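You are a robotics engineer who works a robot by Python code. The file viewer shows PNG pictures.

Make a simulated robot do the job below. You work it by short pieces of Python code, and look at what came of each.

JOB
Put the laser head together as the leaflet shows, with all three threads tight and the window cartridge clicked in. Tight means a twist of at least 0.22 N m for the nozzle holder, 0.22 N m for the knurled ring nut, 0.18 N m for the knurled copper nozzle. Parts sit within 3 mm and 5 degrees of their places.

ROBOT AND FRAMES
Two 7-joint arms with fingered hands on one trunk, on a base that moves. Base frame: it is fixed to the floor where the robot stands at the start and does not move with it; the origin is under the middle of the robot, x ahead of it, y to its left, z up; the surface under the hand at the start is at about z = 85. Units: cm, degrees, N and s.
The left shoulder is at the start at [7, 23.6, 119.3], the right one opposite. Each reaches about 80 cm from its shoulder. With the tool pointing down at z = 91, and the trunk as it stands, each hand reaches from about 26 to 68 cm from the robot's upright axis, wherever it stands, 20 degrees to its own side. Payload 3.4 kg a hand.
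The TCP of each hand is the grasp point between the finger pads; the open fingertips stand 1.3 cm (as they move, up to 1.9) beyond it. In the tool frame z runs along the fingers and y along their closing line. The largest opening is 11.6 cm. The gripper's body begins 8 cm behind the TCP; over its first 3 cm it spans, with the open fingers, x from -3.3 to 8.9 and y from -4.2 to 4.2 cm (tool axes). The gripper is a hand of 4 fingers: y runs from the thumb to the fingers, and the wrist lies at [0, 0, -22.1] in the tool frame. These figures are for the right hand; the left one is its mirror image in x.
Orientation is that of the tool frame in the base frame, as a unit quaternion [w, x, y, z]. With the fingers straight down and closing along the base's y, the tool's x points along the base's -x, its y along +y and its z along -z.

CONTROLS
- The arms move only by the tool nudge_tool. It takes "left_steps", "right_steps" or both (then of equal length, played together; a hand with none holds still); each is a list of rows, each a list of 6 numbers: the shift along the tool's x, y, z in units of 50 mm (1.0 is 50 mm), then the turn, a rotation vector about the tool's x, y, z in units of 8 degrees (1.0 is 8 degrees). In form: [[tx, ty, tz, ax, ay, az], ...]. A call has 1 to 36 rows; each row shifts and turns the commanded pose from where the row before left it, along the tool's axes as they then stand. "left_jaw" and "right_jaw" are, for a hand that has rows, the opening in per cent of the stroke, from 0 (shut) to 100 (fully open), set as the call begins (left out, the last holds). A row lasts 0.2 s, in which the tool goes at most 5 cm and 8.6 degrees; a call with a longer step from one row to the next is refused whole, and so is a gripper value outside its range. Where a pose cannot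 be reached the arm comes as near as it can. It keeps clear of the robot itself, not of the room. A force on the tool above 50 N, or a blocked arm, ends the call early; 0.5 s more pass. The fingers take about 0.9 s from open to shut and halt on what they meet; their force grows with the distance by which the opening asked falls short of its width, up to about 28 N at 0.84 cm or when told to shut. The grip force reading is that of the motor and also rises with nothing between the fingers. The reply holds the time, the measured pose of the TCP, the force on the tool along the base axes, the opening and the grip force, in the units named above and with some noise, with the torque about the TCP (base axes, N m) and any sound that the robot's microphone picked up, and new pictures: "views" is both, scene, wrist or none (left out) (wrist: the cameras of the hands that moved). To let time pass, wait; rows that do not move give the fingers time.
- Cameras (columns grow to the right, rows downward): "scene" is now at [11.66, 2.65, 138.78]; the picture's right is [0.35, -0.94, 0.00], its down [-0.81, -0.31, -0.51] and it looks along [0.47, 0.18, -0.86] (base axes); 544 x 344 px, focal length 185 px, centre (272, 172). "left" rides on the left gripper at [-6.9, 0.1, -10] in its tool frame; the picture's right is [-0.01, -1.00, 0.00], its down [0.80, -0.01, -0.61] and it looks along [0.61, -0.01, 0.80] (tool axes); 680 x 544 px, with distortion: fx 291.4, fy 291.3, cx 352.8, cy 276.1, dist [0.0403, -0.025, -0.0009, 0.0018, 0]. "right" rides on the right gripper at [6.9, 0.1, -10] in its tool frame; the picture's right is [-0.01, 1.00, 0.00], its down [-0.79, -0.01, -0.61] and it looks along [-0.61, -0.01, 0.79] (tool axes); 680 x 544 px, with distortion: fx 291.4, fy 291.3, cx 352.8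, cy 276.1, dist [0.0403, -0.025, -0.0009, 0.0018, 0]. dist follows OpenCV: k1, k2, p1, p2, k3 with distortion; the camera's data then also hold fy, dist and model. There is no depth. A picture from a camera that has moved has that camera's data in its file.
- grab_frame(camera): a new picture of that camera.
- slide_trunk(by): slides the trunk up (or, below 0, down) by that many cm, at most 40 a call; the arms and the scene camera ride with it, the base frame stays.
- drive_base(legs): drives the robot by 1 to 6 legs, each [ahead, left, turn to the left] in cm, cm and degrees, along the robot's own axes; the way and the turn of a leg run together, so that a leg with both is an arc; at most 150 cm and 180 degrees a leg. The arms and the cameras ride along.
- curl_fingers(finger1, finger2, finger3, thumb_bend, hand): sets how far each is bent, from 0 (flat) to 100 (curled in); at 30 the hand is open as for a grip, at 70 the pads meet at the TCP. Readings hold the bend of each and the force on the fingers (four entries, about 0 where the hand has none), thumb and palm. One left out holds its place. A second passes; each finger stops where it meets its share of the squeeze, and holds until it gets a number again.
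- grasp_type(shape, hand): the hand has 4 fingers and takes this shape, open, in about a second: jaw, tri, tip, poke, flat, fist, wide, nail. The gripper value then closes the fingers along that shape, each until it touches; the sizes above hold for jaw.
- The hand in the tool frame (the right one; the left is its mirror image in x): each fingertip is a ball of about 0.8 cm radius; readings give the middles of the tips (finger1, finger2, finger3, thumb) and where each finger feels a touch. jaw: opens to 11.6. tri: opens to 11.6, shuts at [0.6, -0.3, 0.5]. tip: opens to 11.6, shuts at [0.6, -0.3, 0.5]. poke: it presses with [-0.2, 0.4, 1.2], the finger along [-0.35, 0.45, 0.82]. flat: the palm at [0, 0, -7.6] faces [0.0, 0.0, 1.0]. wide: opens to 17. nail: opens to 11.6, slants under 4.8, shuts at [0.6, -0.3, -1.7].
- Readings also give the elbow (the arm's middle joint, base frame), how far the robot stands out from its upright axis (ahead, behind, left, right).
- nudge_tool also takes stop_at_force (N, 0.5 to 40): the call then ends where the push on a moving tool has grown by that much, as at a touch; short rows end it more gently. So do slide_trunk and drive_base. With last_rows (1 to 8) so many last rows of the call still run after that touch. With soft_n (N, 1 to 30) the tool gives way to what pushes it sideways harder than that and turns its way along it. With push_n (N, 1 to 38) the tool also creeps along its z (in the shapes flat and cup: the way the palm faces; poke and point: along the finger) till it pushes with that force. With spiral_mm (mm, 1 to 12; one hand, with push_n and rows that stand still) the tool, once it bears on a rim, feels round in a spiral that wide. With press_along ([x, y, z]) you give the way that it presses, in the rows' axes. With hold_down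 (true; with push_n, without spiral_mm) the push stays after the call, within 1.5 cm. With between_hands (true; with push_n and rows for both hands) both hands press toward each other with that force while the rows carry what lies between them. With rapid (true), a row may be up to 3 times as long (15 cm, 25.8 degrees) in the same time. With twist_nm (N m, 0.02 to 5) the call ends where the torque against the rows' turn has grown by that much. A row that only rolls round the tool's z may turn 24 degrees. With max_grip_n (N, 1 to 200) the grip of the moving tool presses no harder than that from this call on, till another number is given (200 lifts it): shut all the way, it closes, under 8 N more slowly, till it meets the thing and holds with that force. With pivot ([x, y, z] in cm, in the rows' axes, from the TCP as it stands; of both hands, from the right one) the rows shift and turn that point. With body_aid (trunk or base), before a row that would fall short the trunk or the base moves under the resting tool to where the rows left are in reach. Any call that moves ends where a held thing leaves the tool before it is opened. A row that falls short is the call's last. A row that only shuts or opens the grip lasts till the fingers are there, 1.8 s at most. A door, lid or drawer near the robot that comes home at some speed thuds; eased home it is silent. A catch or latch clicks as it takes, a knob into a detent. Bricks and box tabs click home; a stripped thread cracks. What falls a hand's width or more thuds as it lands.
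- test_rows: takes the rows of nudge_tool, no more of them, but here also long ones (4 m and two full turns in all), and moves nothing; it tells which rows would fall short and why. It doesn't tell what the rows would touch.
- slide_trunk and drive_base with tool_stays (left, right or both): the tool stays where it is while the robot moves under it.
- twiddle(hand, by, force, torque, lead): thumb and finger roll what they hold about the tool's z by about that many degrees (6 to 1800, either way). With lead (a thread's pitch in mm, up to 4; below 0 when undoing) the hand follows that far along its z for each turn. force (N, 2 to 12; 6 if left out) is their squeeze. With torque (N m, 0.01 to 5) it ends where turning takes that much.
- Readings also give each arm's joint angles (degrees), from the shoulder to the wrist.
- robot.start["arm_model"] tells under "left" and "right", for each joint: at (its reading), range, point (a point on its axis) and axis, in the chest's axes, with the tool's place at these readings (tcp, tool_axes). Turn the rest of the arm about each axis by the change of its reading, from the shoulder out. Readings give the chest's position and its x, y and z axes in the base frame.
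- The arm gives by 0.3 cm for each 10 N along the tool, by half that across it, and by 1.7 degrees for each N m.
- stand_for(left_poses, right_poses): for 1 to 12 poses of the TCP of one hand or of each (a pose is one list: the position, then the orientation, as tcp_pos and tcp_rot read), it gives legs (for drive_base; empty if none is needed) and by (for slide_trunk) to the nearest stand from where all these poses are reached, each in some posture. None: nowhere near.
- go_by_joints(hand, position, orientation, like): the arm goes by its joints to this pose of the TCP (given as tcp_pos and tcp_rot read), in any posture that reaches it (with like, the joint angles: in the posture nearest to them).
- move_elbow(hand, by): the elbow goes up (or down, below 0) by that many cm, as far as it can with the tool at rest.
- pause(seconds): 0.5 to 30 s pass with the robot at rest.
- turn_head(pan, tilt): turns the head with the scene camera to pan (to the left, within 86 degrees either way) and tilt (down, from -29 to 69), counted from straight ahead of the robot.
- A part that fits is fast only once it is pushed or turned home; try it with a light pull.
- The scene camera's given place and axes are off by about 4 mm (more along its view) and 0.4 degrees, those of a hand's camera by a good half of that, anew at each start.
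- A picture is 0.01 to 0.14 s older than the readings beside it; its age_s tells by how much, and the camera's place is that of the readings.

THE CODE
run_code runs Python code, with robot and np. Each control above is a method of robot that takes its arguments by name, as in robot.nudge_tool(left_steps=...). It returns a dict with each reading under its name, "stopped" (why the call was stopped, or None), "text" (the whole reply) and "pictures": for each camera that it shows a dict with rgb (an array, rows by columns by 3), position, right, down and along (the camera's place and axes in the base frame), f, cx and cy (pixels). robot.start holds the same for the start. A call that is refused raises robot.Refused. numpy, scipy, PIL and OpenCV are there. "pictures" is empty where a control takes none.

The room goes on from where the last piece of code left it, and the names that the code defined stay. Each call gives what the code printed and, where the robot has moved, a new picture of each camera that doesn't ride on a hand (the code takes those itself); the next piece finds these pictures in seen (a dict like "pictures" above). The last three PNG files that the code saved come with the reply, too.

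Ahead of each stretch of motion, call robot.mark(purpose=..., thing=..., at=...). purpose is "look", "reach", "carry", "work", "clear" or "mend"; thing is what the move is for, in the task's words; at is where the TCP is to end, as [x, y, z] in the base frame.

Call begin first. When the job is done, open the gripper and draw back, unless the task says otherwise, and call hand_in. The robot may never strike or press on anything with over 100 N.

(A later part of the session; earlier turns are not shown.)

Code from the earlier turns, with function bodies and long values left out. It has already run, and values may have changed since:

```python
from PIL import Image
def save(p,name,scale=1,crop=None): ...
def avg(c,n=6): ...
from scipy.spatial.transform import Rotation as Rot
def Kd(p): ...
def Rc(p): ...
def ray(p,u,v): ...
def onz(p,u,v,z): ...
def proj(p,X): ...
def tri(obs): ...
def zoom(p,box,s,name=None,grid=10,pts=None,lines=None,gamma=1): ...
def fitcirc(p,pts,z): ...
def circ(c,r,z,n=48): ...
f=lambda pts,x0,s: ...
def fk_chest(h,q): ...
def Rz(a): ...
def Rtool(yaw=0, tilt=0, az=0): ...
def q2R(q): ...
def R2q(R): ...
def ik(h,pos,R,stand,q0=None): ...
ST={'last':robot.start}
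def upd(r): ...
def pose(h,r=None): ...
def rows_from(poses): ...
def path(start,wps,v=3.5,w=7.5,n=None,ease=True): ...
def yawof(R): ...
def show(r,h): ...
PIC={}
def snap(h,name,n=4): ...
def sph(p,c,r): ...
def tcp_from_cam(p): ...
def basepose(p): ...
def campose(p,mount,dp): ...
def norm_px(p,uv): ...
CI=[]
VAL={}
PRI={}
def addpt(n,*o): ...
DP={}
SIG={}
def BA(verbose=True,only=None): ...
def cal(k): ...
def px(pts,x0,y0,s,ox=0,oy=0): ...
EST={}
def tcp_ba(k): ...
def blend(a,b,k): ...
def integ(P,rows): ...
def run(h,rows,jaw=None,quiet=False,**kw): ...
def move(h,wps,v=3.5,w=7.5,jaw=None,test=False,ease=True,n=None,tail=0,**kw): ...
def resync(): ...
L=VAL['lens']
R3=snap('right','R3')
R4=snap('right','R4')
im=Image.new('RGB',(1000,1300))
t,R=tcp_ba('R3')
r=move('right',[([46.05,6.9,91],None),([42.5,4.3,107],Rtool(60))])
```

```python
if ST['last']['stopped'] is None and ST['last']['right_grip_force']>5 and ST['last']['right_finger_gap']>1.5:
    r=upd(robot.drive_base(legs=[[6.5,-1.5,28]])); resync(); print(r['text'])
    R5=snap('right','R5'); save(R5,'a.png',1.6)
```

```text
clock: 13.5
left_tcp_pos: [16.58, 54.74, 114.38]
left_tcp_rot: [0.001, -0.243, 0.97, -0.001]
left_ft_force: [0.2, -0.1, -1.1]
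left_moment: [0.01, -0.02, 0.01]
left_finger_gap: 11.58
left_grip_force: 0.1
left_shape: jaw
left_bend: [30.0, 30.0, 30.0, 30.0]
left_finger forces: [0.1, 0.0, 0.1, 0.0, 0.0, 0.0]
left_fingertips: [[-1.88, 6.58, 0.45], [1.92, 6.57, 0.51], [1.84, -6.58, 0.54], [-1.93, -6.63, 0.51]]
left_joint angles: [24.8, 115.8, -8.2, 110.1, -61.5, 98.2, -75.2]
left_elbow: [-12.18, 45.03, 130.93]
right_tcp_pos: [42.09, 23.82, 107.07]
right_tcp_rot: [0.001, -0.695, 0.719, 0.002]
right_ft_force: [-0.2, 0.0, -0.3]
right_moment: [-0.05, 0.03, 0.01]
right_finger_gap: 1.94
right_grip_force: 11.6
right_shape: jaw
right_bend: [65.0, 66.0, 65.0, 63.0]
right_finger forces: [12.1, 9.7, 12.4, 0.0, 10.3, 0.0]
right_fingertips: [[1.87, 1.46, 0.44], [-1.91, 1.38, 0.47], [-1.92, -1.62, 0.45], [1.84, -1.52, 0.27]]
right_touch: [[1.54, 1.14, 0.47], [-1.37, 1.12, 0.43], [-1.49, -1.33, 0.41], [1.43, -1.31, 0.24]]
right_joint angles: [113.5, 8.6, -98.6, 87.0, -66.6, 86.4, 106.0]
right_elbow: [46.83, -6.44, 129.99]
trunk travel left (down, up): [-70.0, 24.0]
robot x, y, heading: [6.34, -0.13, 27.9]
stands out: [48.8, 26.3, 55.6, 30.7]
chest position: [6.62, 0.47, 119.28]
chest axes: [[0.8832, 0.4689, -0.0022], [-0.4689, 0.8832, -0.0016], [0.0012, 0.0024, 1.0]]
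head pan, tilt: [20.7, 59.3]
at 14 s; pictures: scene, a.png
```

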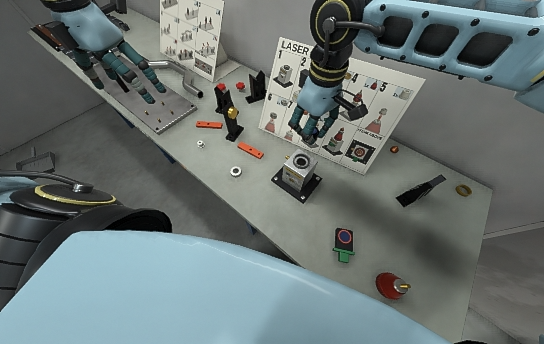

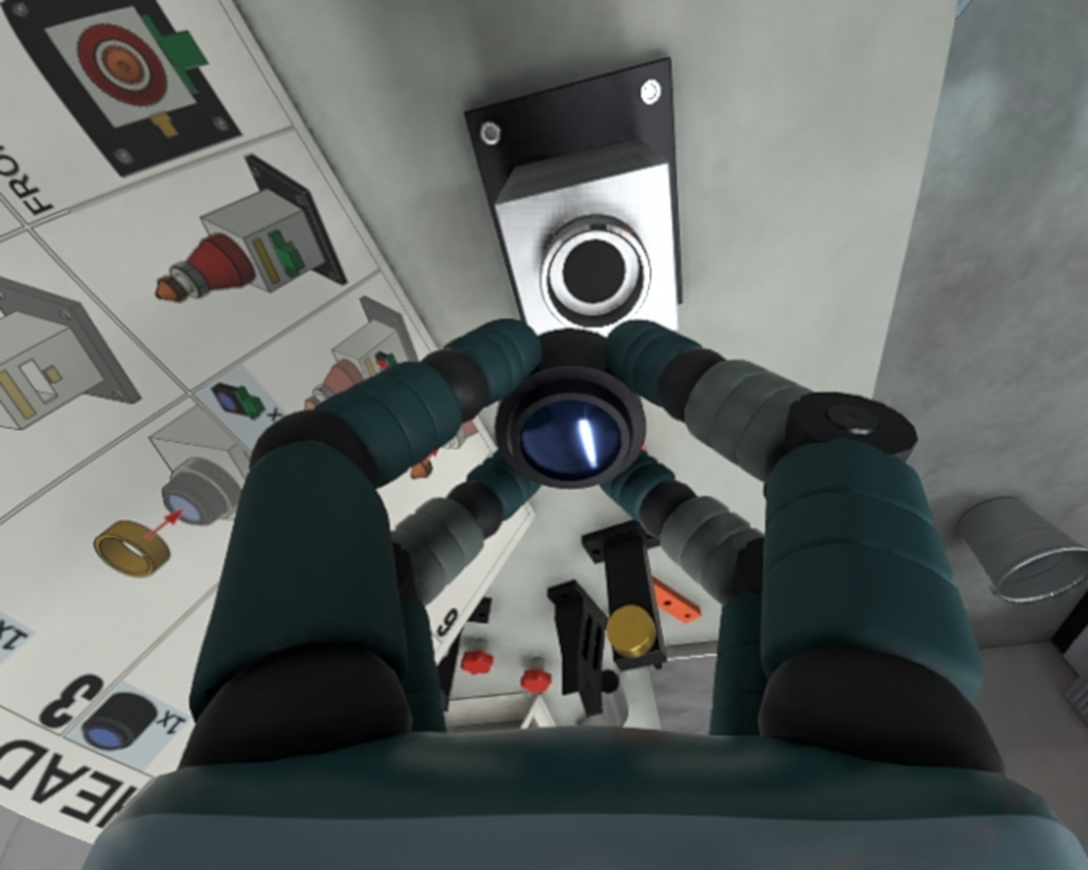

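```python
S1=snap('scene','S1',8)
zoom(R5,(280,25,440,215),6,'a.png')
zoom(R5,(325,125,420,215),12,'b.png')
im=Image.fromarray(R5['rgb']).crop((0,0,260,400)).rotate(-90,expand=True).resize((1400,910),Image.BICUBIC); im.save('c.png')
c=cal('R5')
for n in ['nr','fr','s_nr','s_fr']: print(n,proj(c,VAL[n]))
```

```text
nr [[415.62 101.63]]
fr [[307.04 126.75]]
s_nr [[405.39  57.91]]
s_fr [[305.    84.02]]
at 14 s; pictures: a.png, b.png, c.png
```

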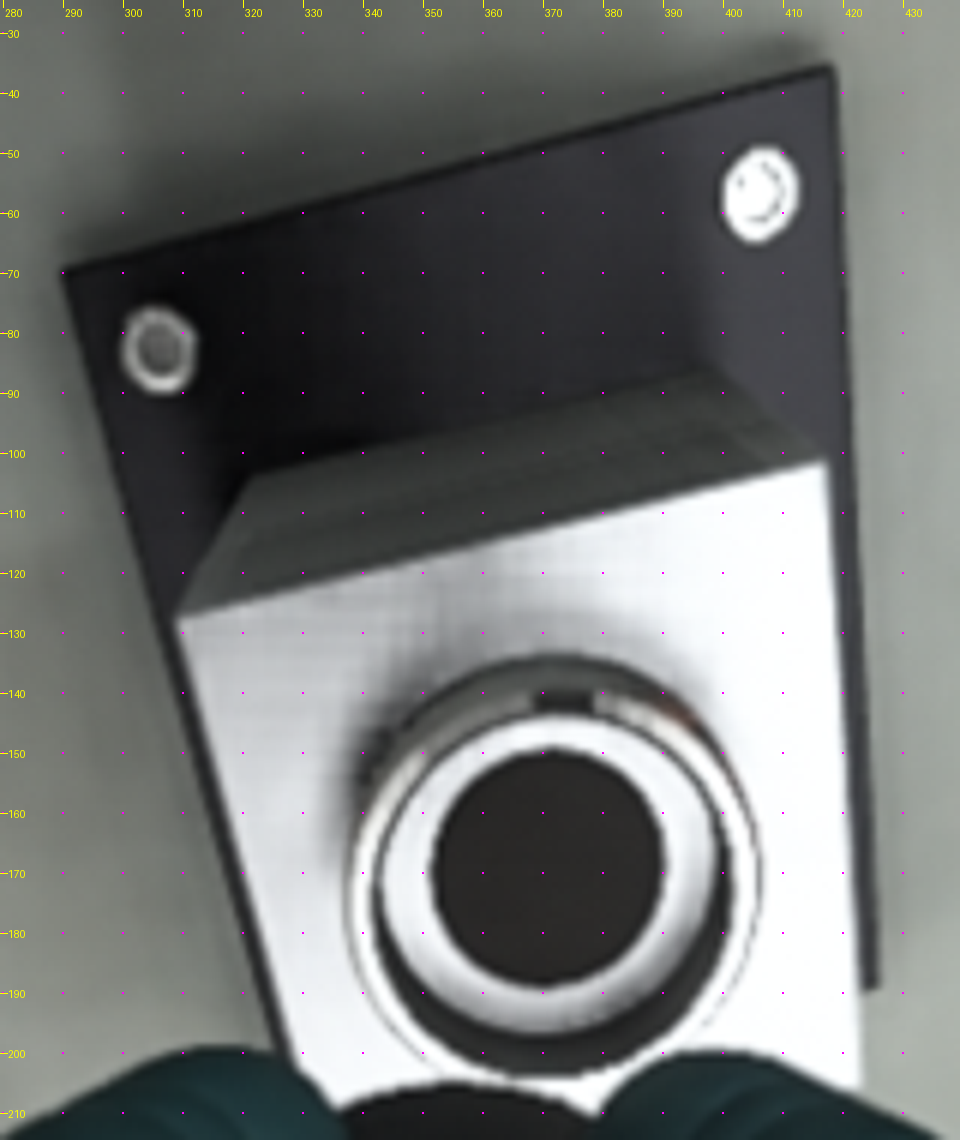

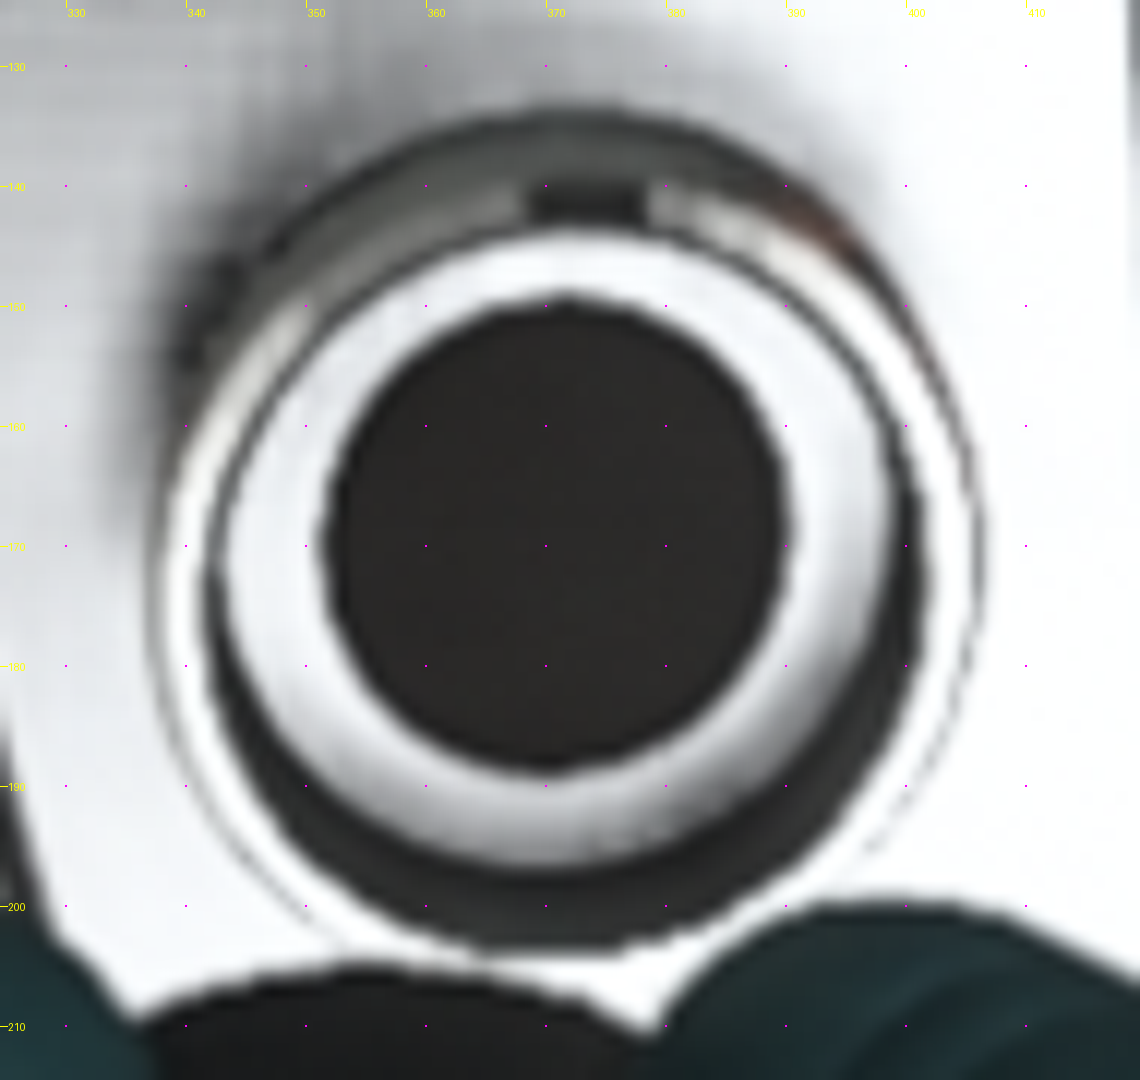

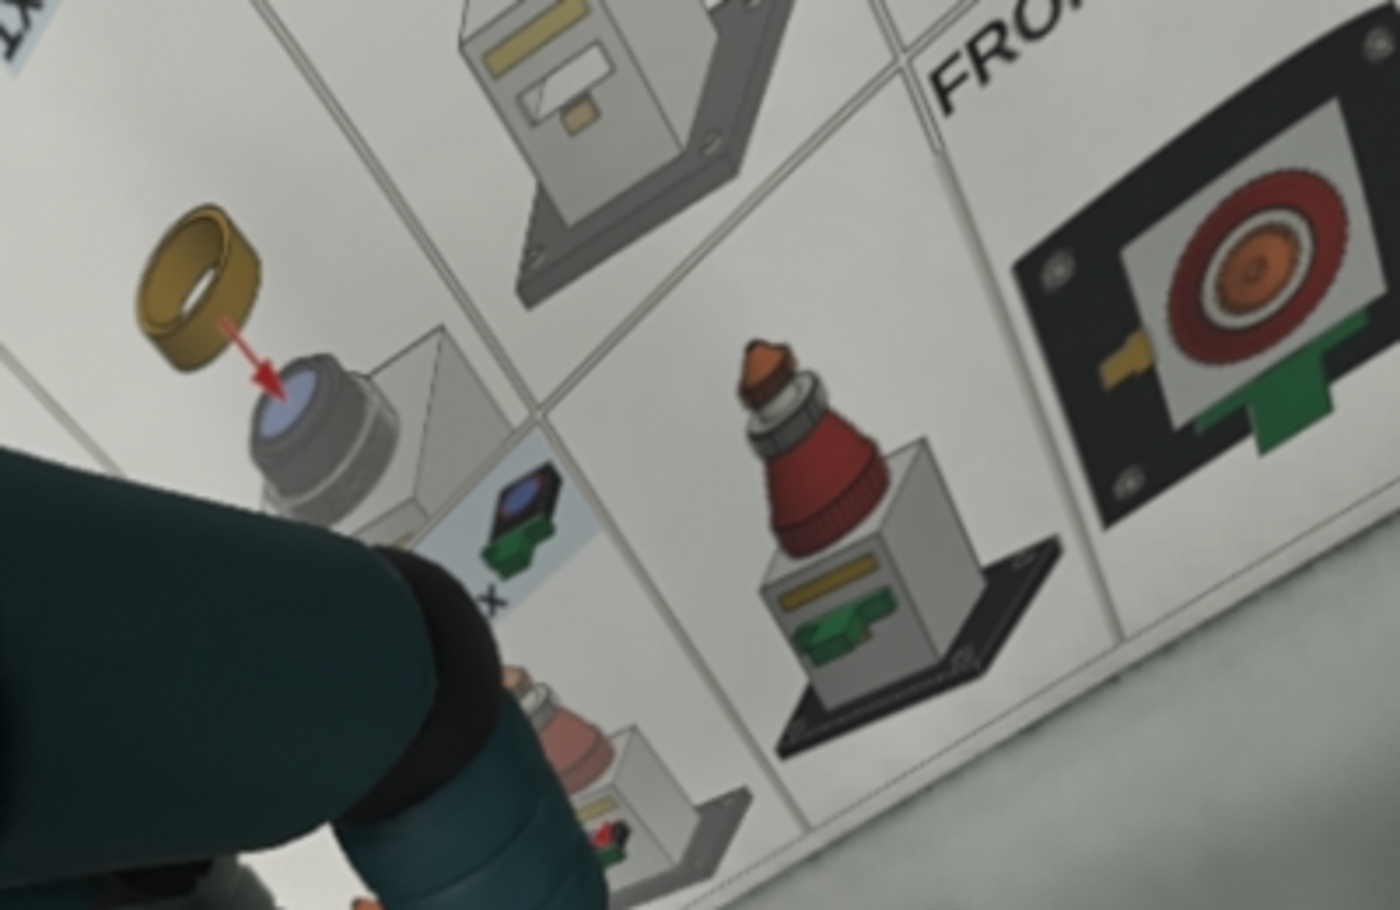

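```python
addpt('nr',('R5',417.3,101.4)); addpt('fr',('R5',308.7,127.8)); addpt('s_nr',('R5',406.3,56.7)); addpt('s_fr',('R5',306.2,82.8))
VAL.update(body=[41.1,23.5],body_z=[96.],body_zr=[97.2],dark_r=[1.35],bore_r=[1.97],rimin_r=[2.],col_r=[2.4],rimout_r=[2.25])
CI.append(('R5','body','body_z','dark_r',px([(568,292),(322,540),(545,780),(793,520),(390,368),(735,365),(385,705),(720,705)],325,125,12)))
CI.append(('R5','body','body_z','bore_r',px([(545,869),(224,570),(892,520),(320,775),(780,775)],325,125,12)))
CI.append(('R5','body','body_zr','rimin_r',px([(550,956),(203,600),(933,580),(310,855),(820,845)],325,125,12)))
CI.append(('R5','body','body_z','col_r',px([(580,105),(400,150),(750,155),(275,240)],325,125,12)))
CI.append(('L0','body','body_z','dark_r',px([(832,250),(775,181),(695,395),(645,350),(790,345),(715,200)],465,0,5)))
CI.append(('L0','body','body_zr','rimin_r',px([(932,220),(850,129),(715,448),(643,370)],465,0,5)))
CI.append(('L0','body','body_z','col_r',px([(573,370),(620,458),(600,250),(700,135)],465,0,5)))
CI.append(('R0','body','body_z','dark_r',px([(797,300),(735,232),(662,451),(603,380),(760,395),(650,275)],450,0,6)))
SIG['R5']=[.12,.12,.08,.1,.1,.15]
BA(only=['body','dark','bore','rimin','col','R5','nr','fr','fl','nl'])
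print(tcp_ba('R5'),EST['right'][0])
```

```text
mount right [ 0.04 -0.23  0.29 -0.    0.03 -0.03] [0.08 0.04 0.1  0.12 0.12 0.16]
mount left [ 0.09 -0.11  0.07 -0.02  0.03 -0.01] [0.13 0.18 0.16 0.19 0.18 0.18]
mount scene [ 0.06  0.14 -0.44  0.02  0.67  0.01] [0.23 0.24 0.28 0.23 0.22 0.25]
dp R5 [ 0.07  0.04  0.04  0.02  0.   -0.02]
nr [38.19 19.56 95.88] +- [0.07 0.09 0.18]
fr [45.03 20.69 95.94] +- [0.07 0.1  0.19]
fl [43.86 27.56 95.89] +- [0.08 0.12 0.18]
nl [37.13 26.41 95.94] +- [0.08 0.11 0.18]
body [41.04 23.55] +- [0.07 0.1 ]
body_z [95.93] +- [0.17]
dark_r [1.38] +- [0.01]
bore_r [1.95] +- [0.03]
body_zr [97.09] +- [0.17]
rimin_r [2.01] +- [0.02]
col_r [2.36] +- [0.02]
  big lens_r/lens_z0@R3 [-1.56  0.24  0.32  1.71  2.28]
(array([ 42.14,  23.82, 107.06]), array([[-0.03, -1.  , -0.  ],
       [-1.  ,  0.03,  0.  ],
       [-0.  ,  0.  , -1.  ]])) [ 42.09  23.82 107.07]
at 14 s; pictures: none, as the robot has not moved
```

```python
EST['right']=tcp_ba('R5')
B=np.array(VAL['body'])
Rg=Rtool(88)
off=(Rg@np.array([0.0,-0.04,0]))[:2]
r=move('right',[([*(B-off),102.5],Rg),([*(B-off),100.1],Rg)],v=2.2)
R6=snap('right','R6')
c=cal('R6')
zoom(R6,(255,100,465,315),5,'a.png',lines=[proj(c,circ(B,2.0,97.1)),proj(c,circ(B,2.36,95.95)),proj(c,[VAL[n] for n in ['fl','fr','nr','nl']])],gamma=.8)
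```

```text
t 15.3 stopped: None | pos [ 40.87  23.57 100.11] yaw 88.1 z [-0.001, 0.001, -1.0] F [-0.8, -0.1, -0.7] M [-0.01, 0.0, 0.0] gap 1.94 grip 11.7
   tips [[1.87, 1.46, 0.44], [-1.91, 1.38, 0.47], [-1.85, -1.45, 0.42], [1.84, -1.52, 0.27]] ff [12.3, 10.3, 13.0, 0.0, 11.3, 0.1] q [108.3, 8.4, -103.5, 92.5, -72.2, 78.7, 110.3]
    right_touch : [[1.46, 1.21, 0.43], [-1.45, 1.08, 0.46], [-1.4, -1.25, 0.41], [1.52, -1.18, 0.26]]
    right joints allow a turn about the tool's z of : [90.0, -280.0]
   est [ 40.96  23.56 100.1 ] pred [ 41.    23.55 100.1 ]
at 15 s; pictures: scene, a.png
```

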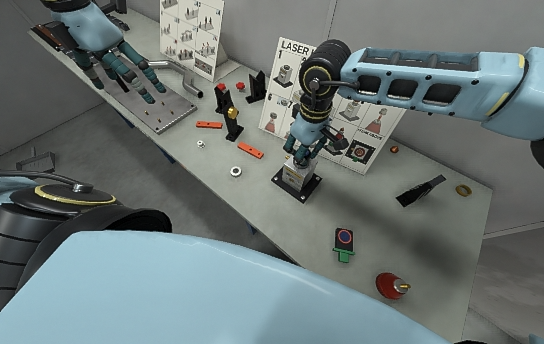

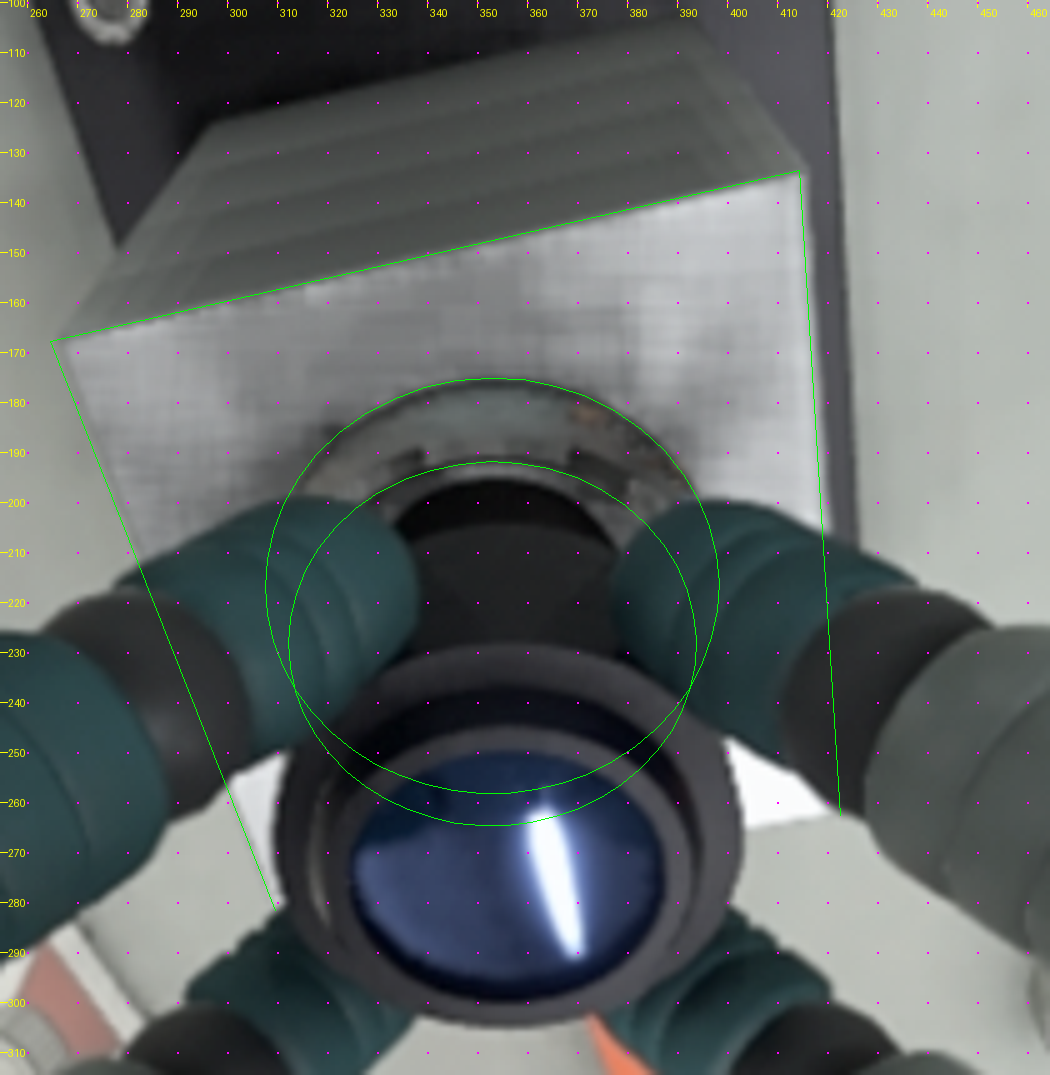

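```python
addpt('nr',('R6',416,133.5)); addpt('fr',('R6',266,168))
BA(only=['body','R6'])
EST['right']=tcp_ba('R6'); B=np.array(VAL['body']); print(EST['right'][0])
# the lens in the hand, from its outline
c=cal('R6'); t,R=EST['right']
print('lens held',fitcirc(c,px([(278,835),(743,830),(510,1028),(510,643)],255,100,5),t[2]+0.05)[:2])
cen=fitcirc(c,px([(278,835),(743,830),(510,1028),(510,643)],255,100,5),t[2]+0.05)[0]
d=B-cen; print('correction',d)
```

```text
mount right [ 0.05 -0.23  0.28  0.    0.02 -0.07] [0.08 0.04 0.1  0.12 0.12 0.15]
mount left [ 0.11 -0.11  0.06 -0.01  0.04 -0.01] [0.13 0.17 0.16 0.19 0.18 0.18]
mount scene [ 0.06  0.15 -0.45  0.02  0.66 -0.01] [0.23 0.24 0.28 0.23 0.22 0.25]
dp R6 [ 0.03 -0.   -0.    0.   -0.   -0.  ]
body [41.01 23.54] +- [0.05 0.09]
body_z [95.94] +- [0.17]
body_zr [97.1] +- [0.17]
  big lens_r/lens_z0@R3 [-1.56  0.24  0.33  1.7   2.28]
[ 40.89  23.52 100.11]
lens held (array([40.93, 23.69]), np.float64(3.8604282559507497))
correction [ 0.08 -0.14]
at 15 s; pictures: none, as the robot has not moved
```

```python
r=move('right',[([40.97,23.5,99.5],None),([40.97,23.5,97.7],None)],v=.4,ease=False,stop_at_force=3)
R7=snap('right','R7'); zoom(R7,(235,110,485,335),4,'a.png',gamma=.8)
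```

```text
t 17.1 stopped: stopped in row 7 (right hand): the force on the tool changed by as much as was asked; the commanded pose now lies on the row's line, as far along as the tool got | pos [41.11 23.59 98.69] yaw 88.1 z [-0.003, 0.003, -1.0] F [-1.0, -0.5, -1.7] M [0.0, 0.07, 0.03] gap 1.88 grip 12.0
   tips [[1.87, 1.46, 0.44], [-1.91, 1.38, 0.47], [-1.85, -1.45, 0.42], [1.88, -1.58, 0.43]] ff [13.4, 11.3, 15.5, 0.0, 13.5, 0.0] q [106.9, 8.2, -104.6, 92.4, -73.4, 77.4, 110.3]
    right_touch : [[1.44, 1.01, 0.5], [-1.48, 1.06, 0.29], [-1.51, -1.23, 0.42], [1.53, -1.11, 0.44]]
    right joints allow a turn about the tool's z of : [90.0, -280.0]
    stopped in row 7 (right hand) : the force on the tool changed by as much as was asked; the commanded pose now lies on the row's line, as far along as the tool got
   est [41.11 23.59 98.69] pred [40.97 23.5  97.7 ]
at 17 s; pictures: scene, a.png
```

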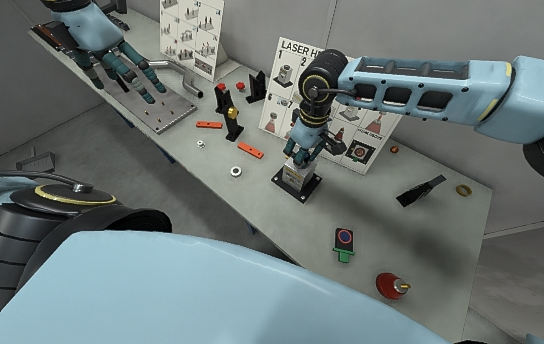

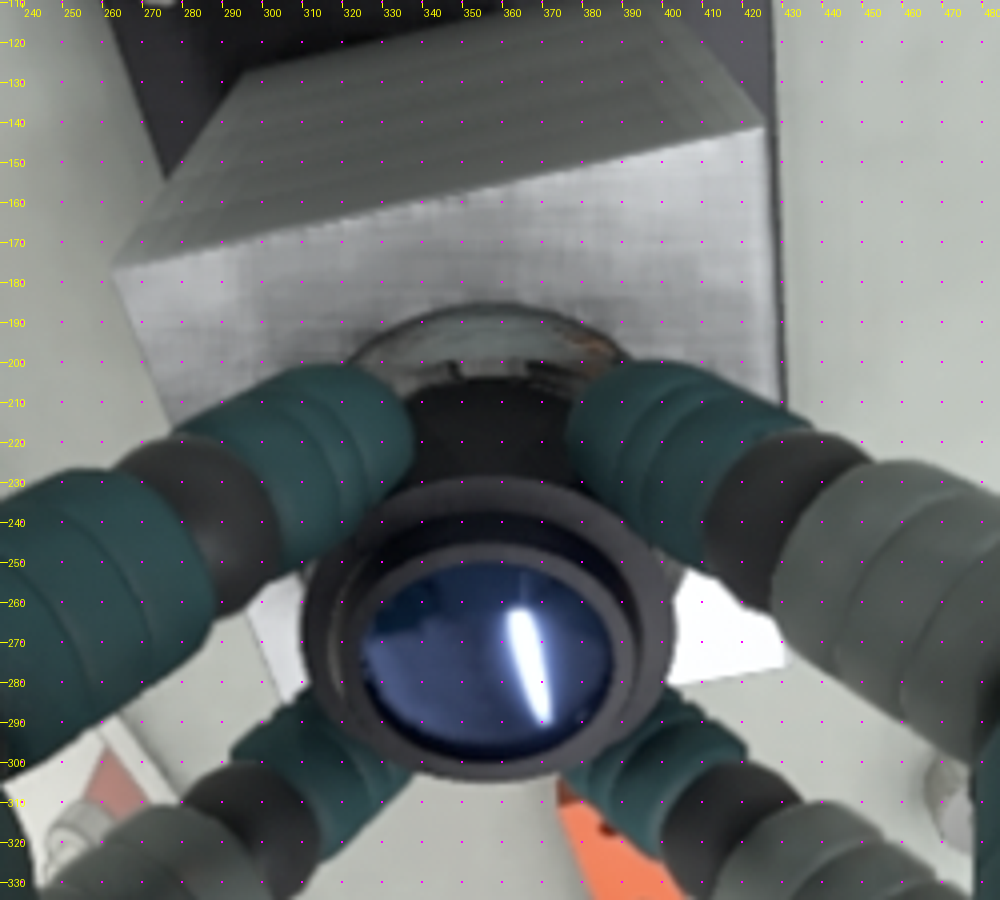

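```python
addpt('nr',('R7',426,141.2)); addpt('fr',('R7',262,176.3))
CI.append(('R7','body','body_z','col_r',px([(490,301),(400,323),(580,325)],235,110,4)))
BA(only=['body','R7'])
t,R=tcp_ba('R7'); print(t, tcp_from_cam(R7)[0])
c=cal('R7'); B=np.array(VAL['body'])
print('lens held',fitcirc(c,px([(300,630),(676,625),(490,783),(490,476)],235,110,4),t[2]+0.0)[:2])
print(robot.test_rows(right_steps=[[0]*6])['text'])
zoom(R7,(295,170,420,290),9,'a.png',lines=[proj(c,circ(B,2.0,97.1)),proj(c,circ(t,1.9,t[2]-1.92))],gamma=.55)
```

```text
mount right [ 0.04 -0.23  0.29  0.01  0.03 -0.05] [0.07 0.03 0.1  0.11 0.12 0.14]
mount left [ 0.09 -0.13  0.06 -0.01  0.03 -0.01] [0.13 0.17 0.16 0.19 0.18 0.18]
mount scene [ 0.06  0.14 -0.42  0.02  0.67 -0.  ] [0.23 0.24 0.28 0.23 0.22 0.24]
dp R7 [-0.02  0.01  0.01  0.   -0.01  0.03]
body [41.03 23.53] +- [0.05 0.09]
body_z [95.96] +- [0.16]
body_zr [97.12] +- [0.16]
  big lens_r/lens_z0@R3 [-1.56  0.24  0.34  1.7   2.29]
[41.05 23.53 98.75] [41.04 23.45 98.79]
lens held (array([41.1 , 23.75]), np.float64(3.896066939267406))
every row is in reach
right fingertips at the last pose, as now bent (base frame): [[39.5, 21.7, 98.3], [39.8, 25.5, 98.3], [42.7, 25.4, 98.3], [42.6, 21.6, 98.3]]
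at 17 s; pictures: scene, a.png
```

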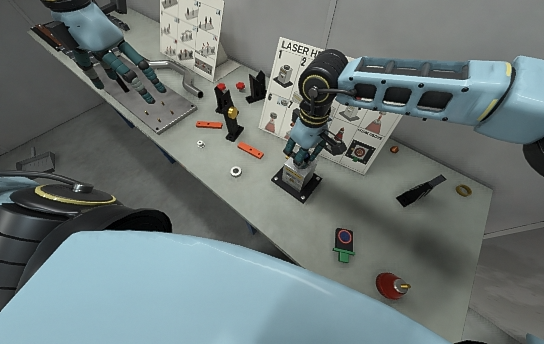

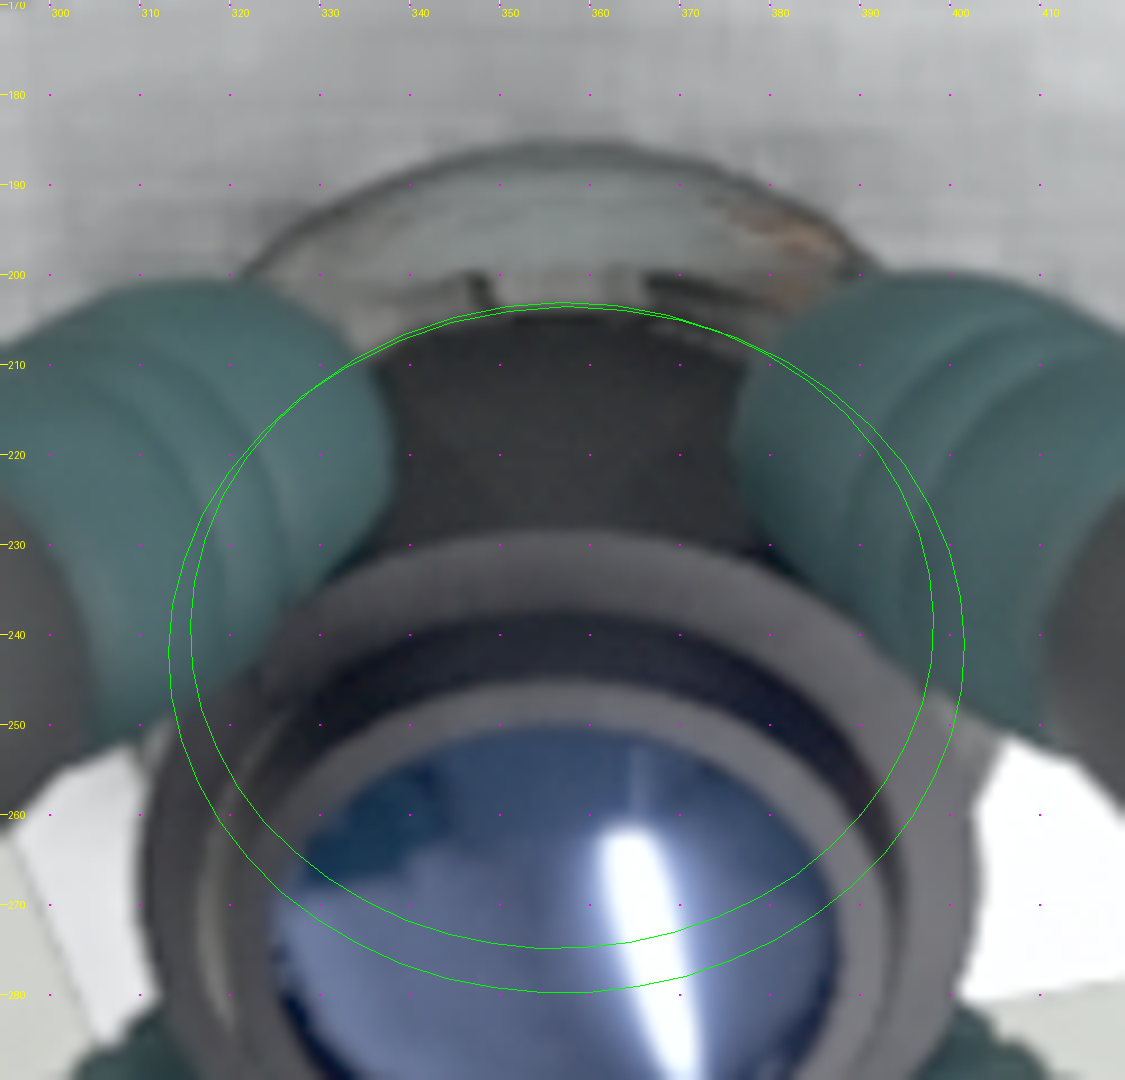

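```python
EST['right']=tcp_ba('R7')
p=EST['right'][0]
r=move('right',[([p[0]-.02,p[1]-.03,97.75],None)],v=.25,ease=False,stop_at_force=6)
R8=snap('right','R8'); zoom(R8,(235,110,485,335),4,'a.png',gamma=.8)
```

```text
t 18.4 stopped: stopped in row 4 (right hand): the force on the tool changed by as much as was asked; the commanded pose now lies on the row's line, as far along as the tool got | pos [41.13 23.53 98.52] yaw 88.1 z [-0.001, 0.004, -1.0] F [-0.9, 0.8, -1.3] M [-0.01, 0.02, 0.0] gap 1.89 grip 12.1
   tips [[1.87, 1.46, 0.44], [-1.91, 1.38, 0.47], [-1.85, -1.45, 0.42], [1.97, -1.51, 0.35]] ff [14.4, 11.2, 15.9, 0.0, 13.2, 0.1] q [106.7, 8.1, -104.8, 92.4, -73.7, 77.2, 110.3]
    right_touch : [[1.42, 1.16, 0.34], [-1.47, 1.09, 0.43], [-1.46, -1.27, 0.41], [1.62, -1.2, 0.27]]
    right joints allow a turn about the tool's z of : [90.0, -280.0]
    stopped in row 4 (right hand) : the force on the tool changed by as much as was asked; the commanded pose now lies on the row's line, as far along as the tool got
   est [41.13 23.53 98.52] pred [41.03 23.5  97.75]
at 18 s; pictures: scene, a.png
```

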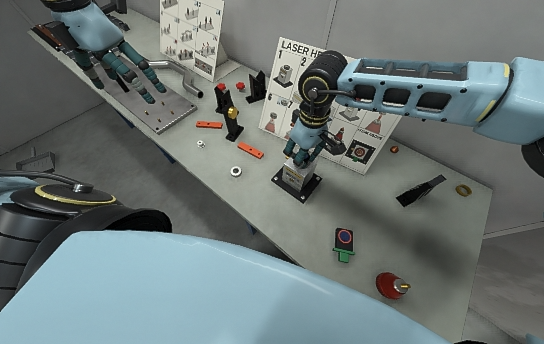

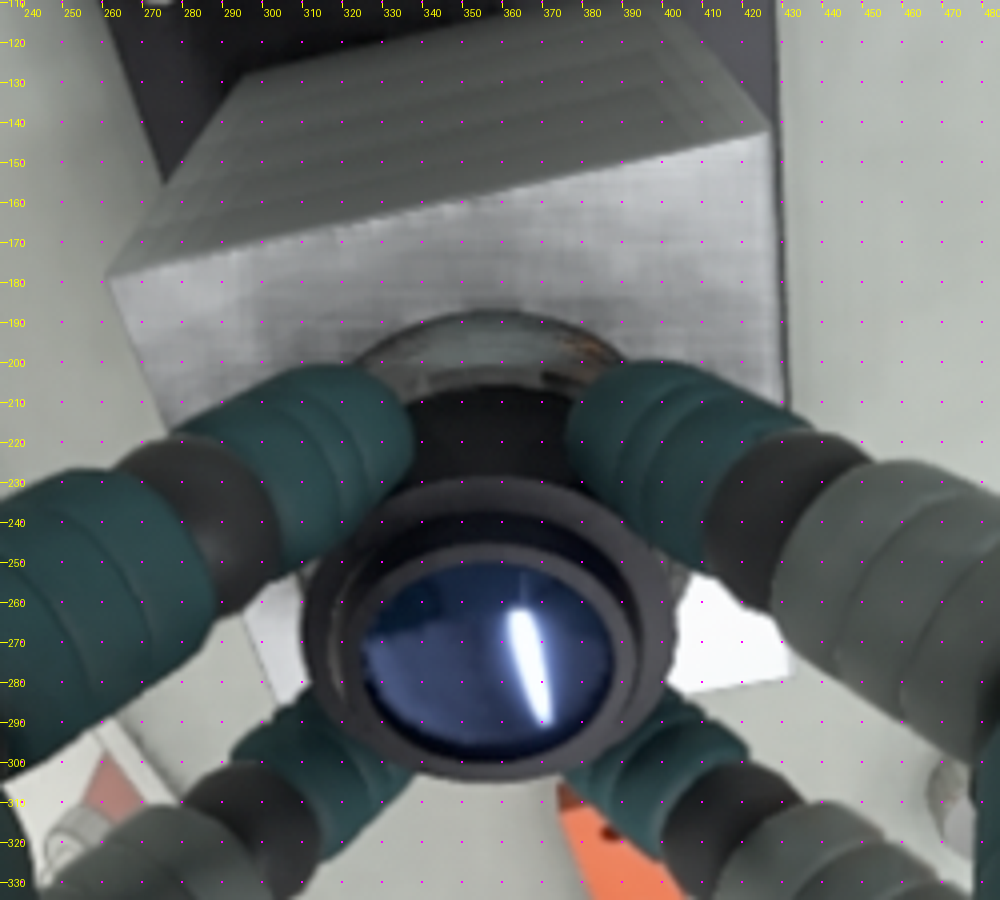

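```python
r=run('right',[[0,0,.06,0,0,0],[0]*6,[0]*6,[0]*6],push_n=3)
```

```text
t 19.8 stopped: None | pos [41.13 23.54 98.49] yaw 88.1 z [-0.001, 0.004, -1.0] F [-0.8, -0.6, 4.1] M [0.01, 0.01, -0.02] gap 1.89 grip 12.8
   tips [[1.87, 1.46, 0.44], [-1.93, 1.48, 0.37], [-1.85, -1.45, 0.42], [1.97, -1.51, 0.35]] ff [17.2, 10.9, 18.3, 0.0, 13.1, 0.0] q [106.6, 8.1, -104.8, 92.3, -73.8, 77.1, 110.3]
    left_mean force : [-0.13, -0.19, 0.01]
    right_mean force : [-1.91, -0.55, 5.29]
    right_touch : [[1.58, 1.26, 0.57], [-1.49, 1.19, 0.41], [-1.41, -1.13, 0.54], [1.51, -1.16, 0.27]]
    right joints allow a turn about the tool's z of : [90.0, -280.0]
   est [41.13 23.54 98.49] pred [41.13 23.53 98.22]
at 20 s; pictures: scene
```

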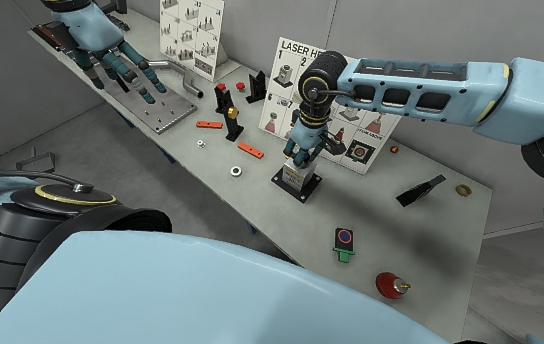

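```python
robot.mark(purpose="clear",thing="lens",at=[41.05,23.5,106])
Rn=EST['right'][1]
d=Rn.T@np.array([-.08,0,0.0])/5
r=run('right',[[d[0],d[1],-.015,0,0,0],[0]*6,[0]*6],jaw=46)
r=move('right',[([41.05,23.5,101],None),([42.5,21.5,106],Rtool(75))])
R9=snap('right','R9'); c=cal('R9')
zoom(R9,(300,110,470,270),6,'a.png',lines=[proj(c,circ(B,1.9,97.95)),proj(c,circ(B,2.36,95.95)),proj(c,circ(B,1.5,98.55))],gamma=.7)
```

```text
t 20.9 stopped: None | pos [40.97 23.58 98.44] yaw 88.1 z [-0.001, 0.004, -1.0] F [0.2, 0.2, 0.9] M [0.02, -0.03, 0.01] gap 5.38 grip 0.0
   tips [[1.91, 3.53, 0.39], [-1.97, 3.45, 0.37], [-1.85, -3.45, 0.43], [1.92, -3.48, 0.36]] ff [0.0, 0.1, 0.1, 0.0, 0.1, 0.0] q [106.7, 8.1, -104.8, 92.6, -73.8, 77.1, 110.5]
    left_mean force : [0.02, -0.09, 0.09]
    right_mean force : [-0.41, 0.01, 0.42]
    right joints allow a turn about the tool's z of : [90.0, -280.0]
   est [41.03 23.55 98.53] pred [41.05 23.54 98.57]
t 22.5 stopped: None | pos [ 42.7   21.55 105.81] yaw 74.9 z [-0.002, -0.004, -1.0] F [-0.1, -0.2, -0.7] M [-0.03, 0.01, -0.02] gap 5.32 grip 0.0
   tips [[1.91, 3.53, 0.39], [-1.97, 3.45, 0.37], [-1.85, -3.45, 0.43], [1.92, -3.48, 0.36]] ff [0.1, 0.0, 0.0, 0.0, 0.0, 0.0] q [113.8, 13.1, -100.5, 93.2, -66.9, 84.5, 119.8]
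    right joints allow a turn about the tool's z of : [90.0, -290.0]
   est [ 42.56  21.52 105.94] pred [ 42.5  21.5 106. ]
at 22 s; pictures: scene, a.png
```

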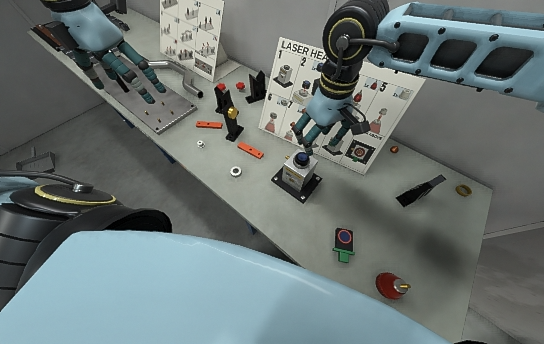

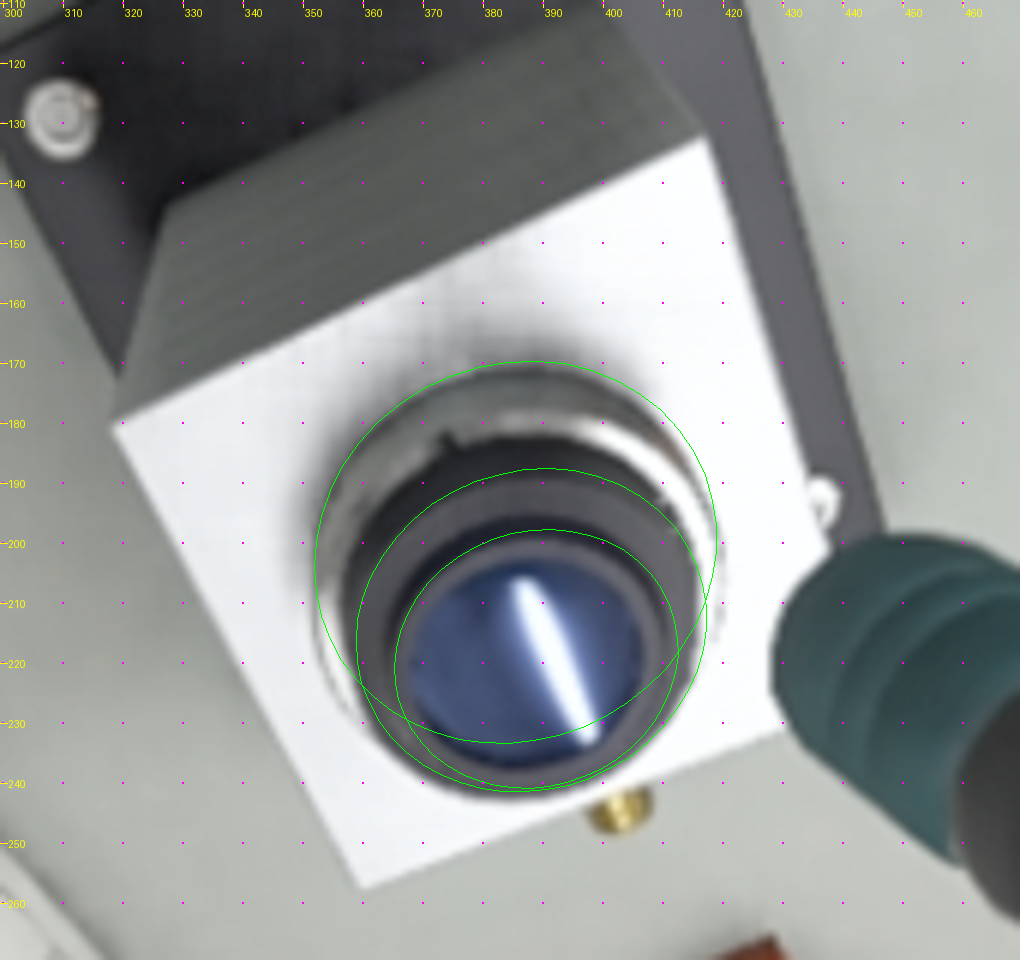

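```python
addpt('nr',('R9',417.3,132)); addpt('fr',('R9',318,181)); addpt('fl',('R9',359.7,257.7)); addpt('s_fr',('R9',309.8,129.3))
zoom(S1,(380,135,480,215),10,'b.png')
wp=[([55,7,106],Rtool(50)),([70,-9,104],Rtool(20)),([76.3,-14.3,98],Rtool(10))]
t=move('right',wp+[([77.6,-14.5,86.4],Rtool(10))],test=True)
if 'every row is in reach' in t['text']:
    robot.mark(purpose="reach",thing="brass spacer ring",at=[77.6,-14.5,86.4])
    r=move('right',wp,v=4)
    R10=snap('right','R10'); save(R10,'a.png',1.6)
```

```text
21 every row is in reach
right fingertips at the last pose, as now bent (base frame): [[75.1, -11.4, 86.1], [78.8, -10.8, 86.1], [80.0, -17.7, 86.1], [76.3, -18.3, 86.1]]
t 26.0 stopped: None | pos [ 76.27 -14.52  98.2 ] yaw 10.0 z [0.004, -0.002, -1.0] F [0.6, -0.1, -0.2] M [-0.02, 0.04, 0.02] gap 5.32 grip 0.0
   tips [[1.91, 3.53, 0.39], [-1.97, 3.45, 0.37], [-1.85, -3.45, 0.43], [1.92, -3.48, 0.36]] ff [0.1, 0.0, 0.1, 0.0, 0.0, 0.1] q [106.6, 56.3, -115.7, 63.0, -76.7, 83.6, 111.8]
    right joints allow a turn about the tool's z of : [60.0, -280.0]
   est [ 76.29 -14.37  98.06] pred [ 76.3 -14.3  98. ]
at 26 s; pictures: scene, b.png, a.png
```

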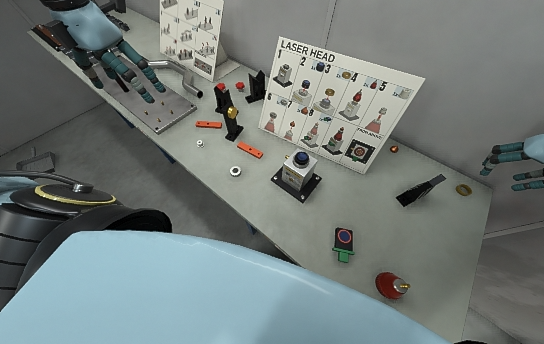

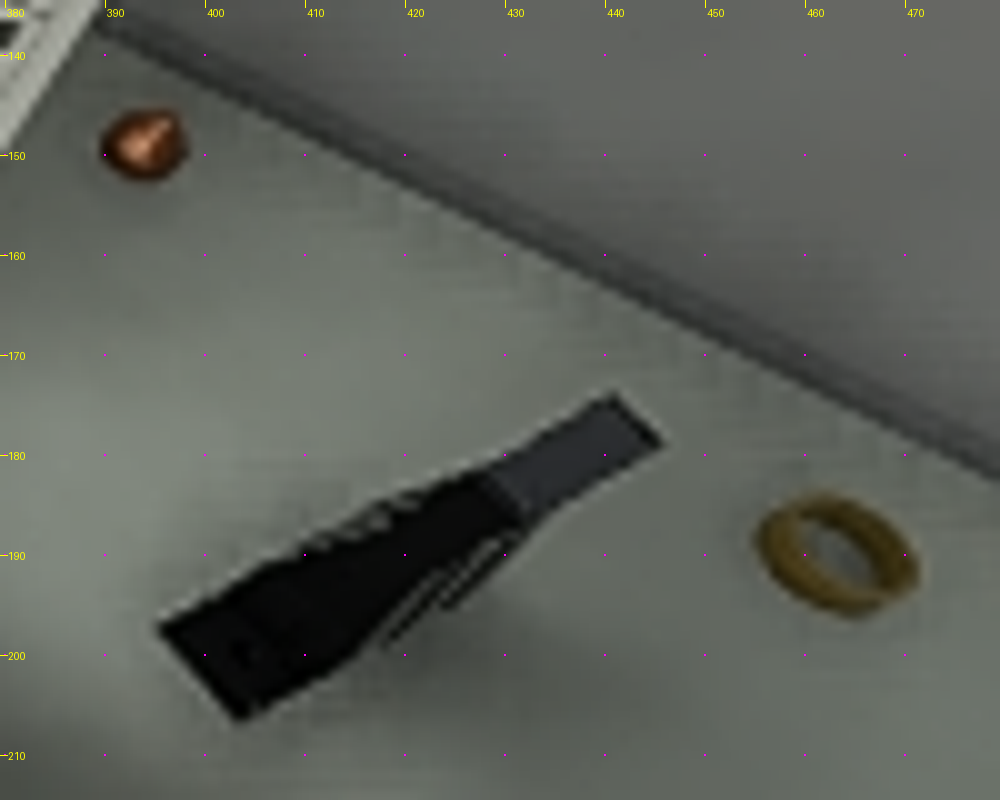

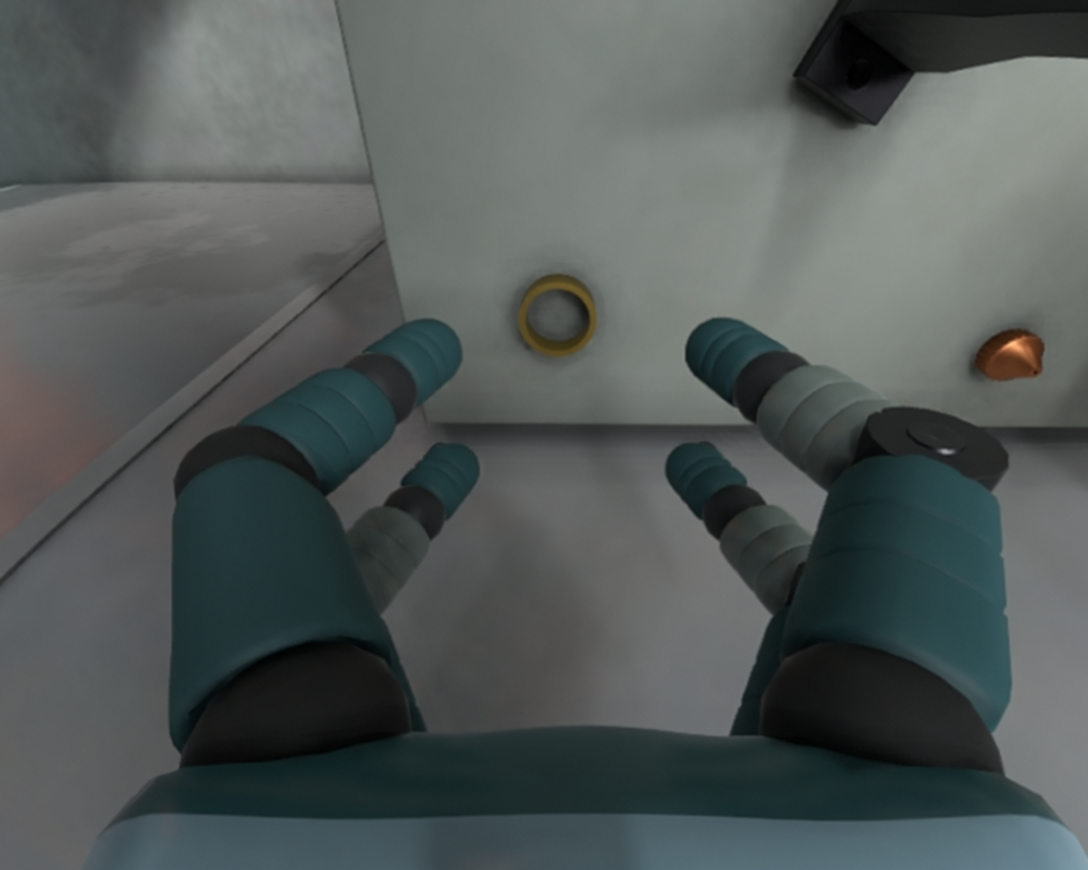

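```python
R10=snap('right','R10',8)
zoom(R10,(313,163,383,233),14,'a.png',gamma=.7)
zoom(R10,(600,195,665,248),16,'b.png',gamma=.7)
c=cal('R10')
print([onz(c,u,v,85) for u,v in [(267,264),(350,265),(670,267.5)]])
```

```text
[array([ 86.71, -21.41,  85.  ]), array([ 85.48, -13.53,  85.  ]), array([80.7 , 16.46, 85.  ])]
at 26 s; pictures: a.png, b.png
```

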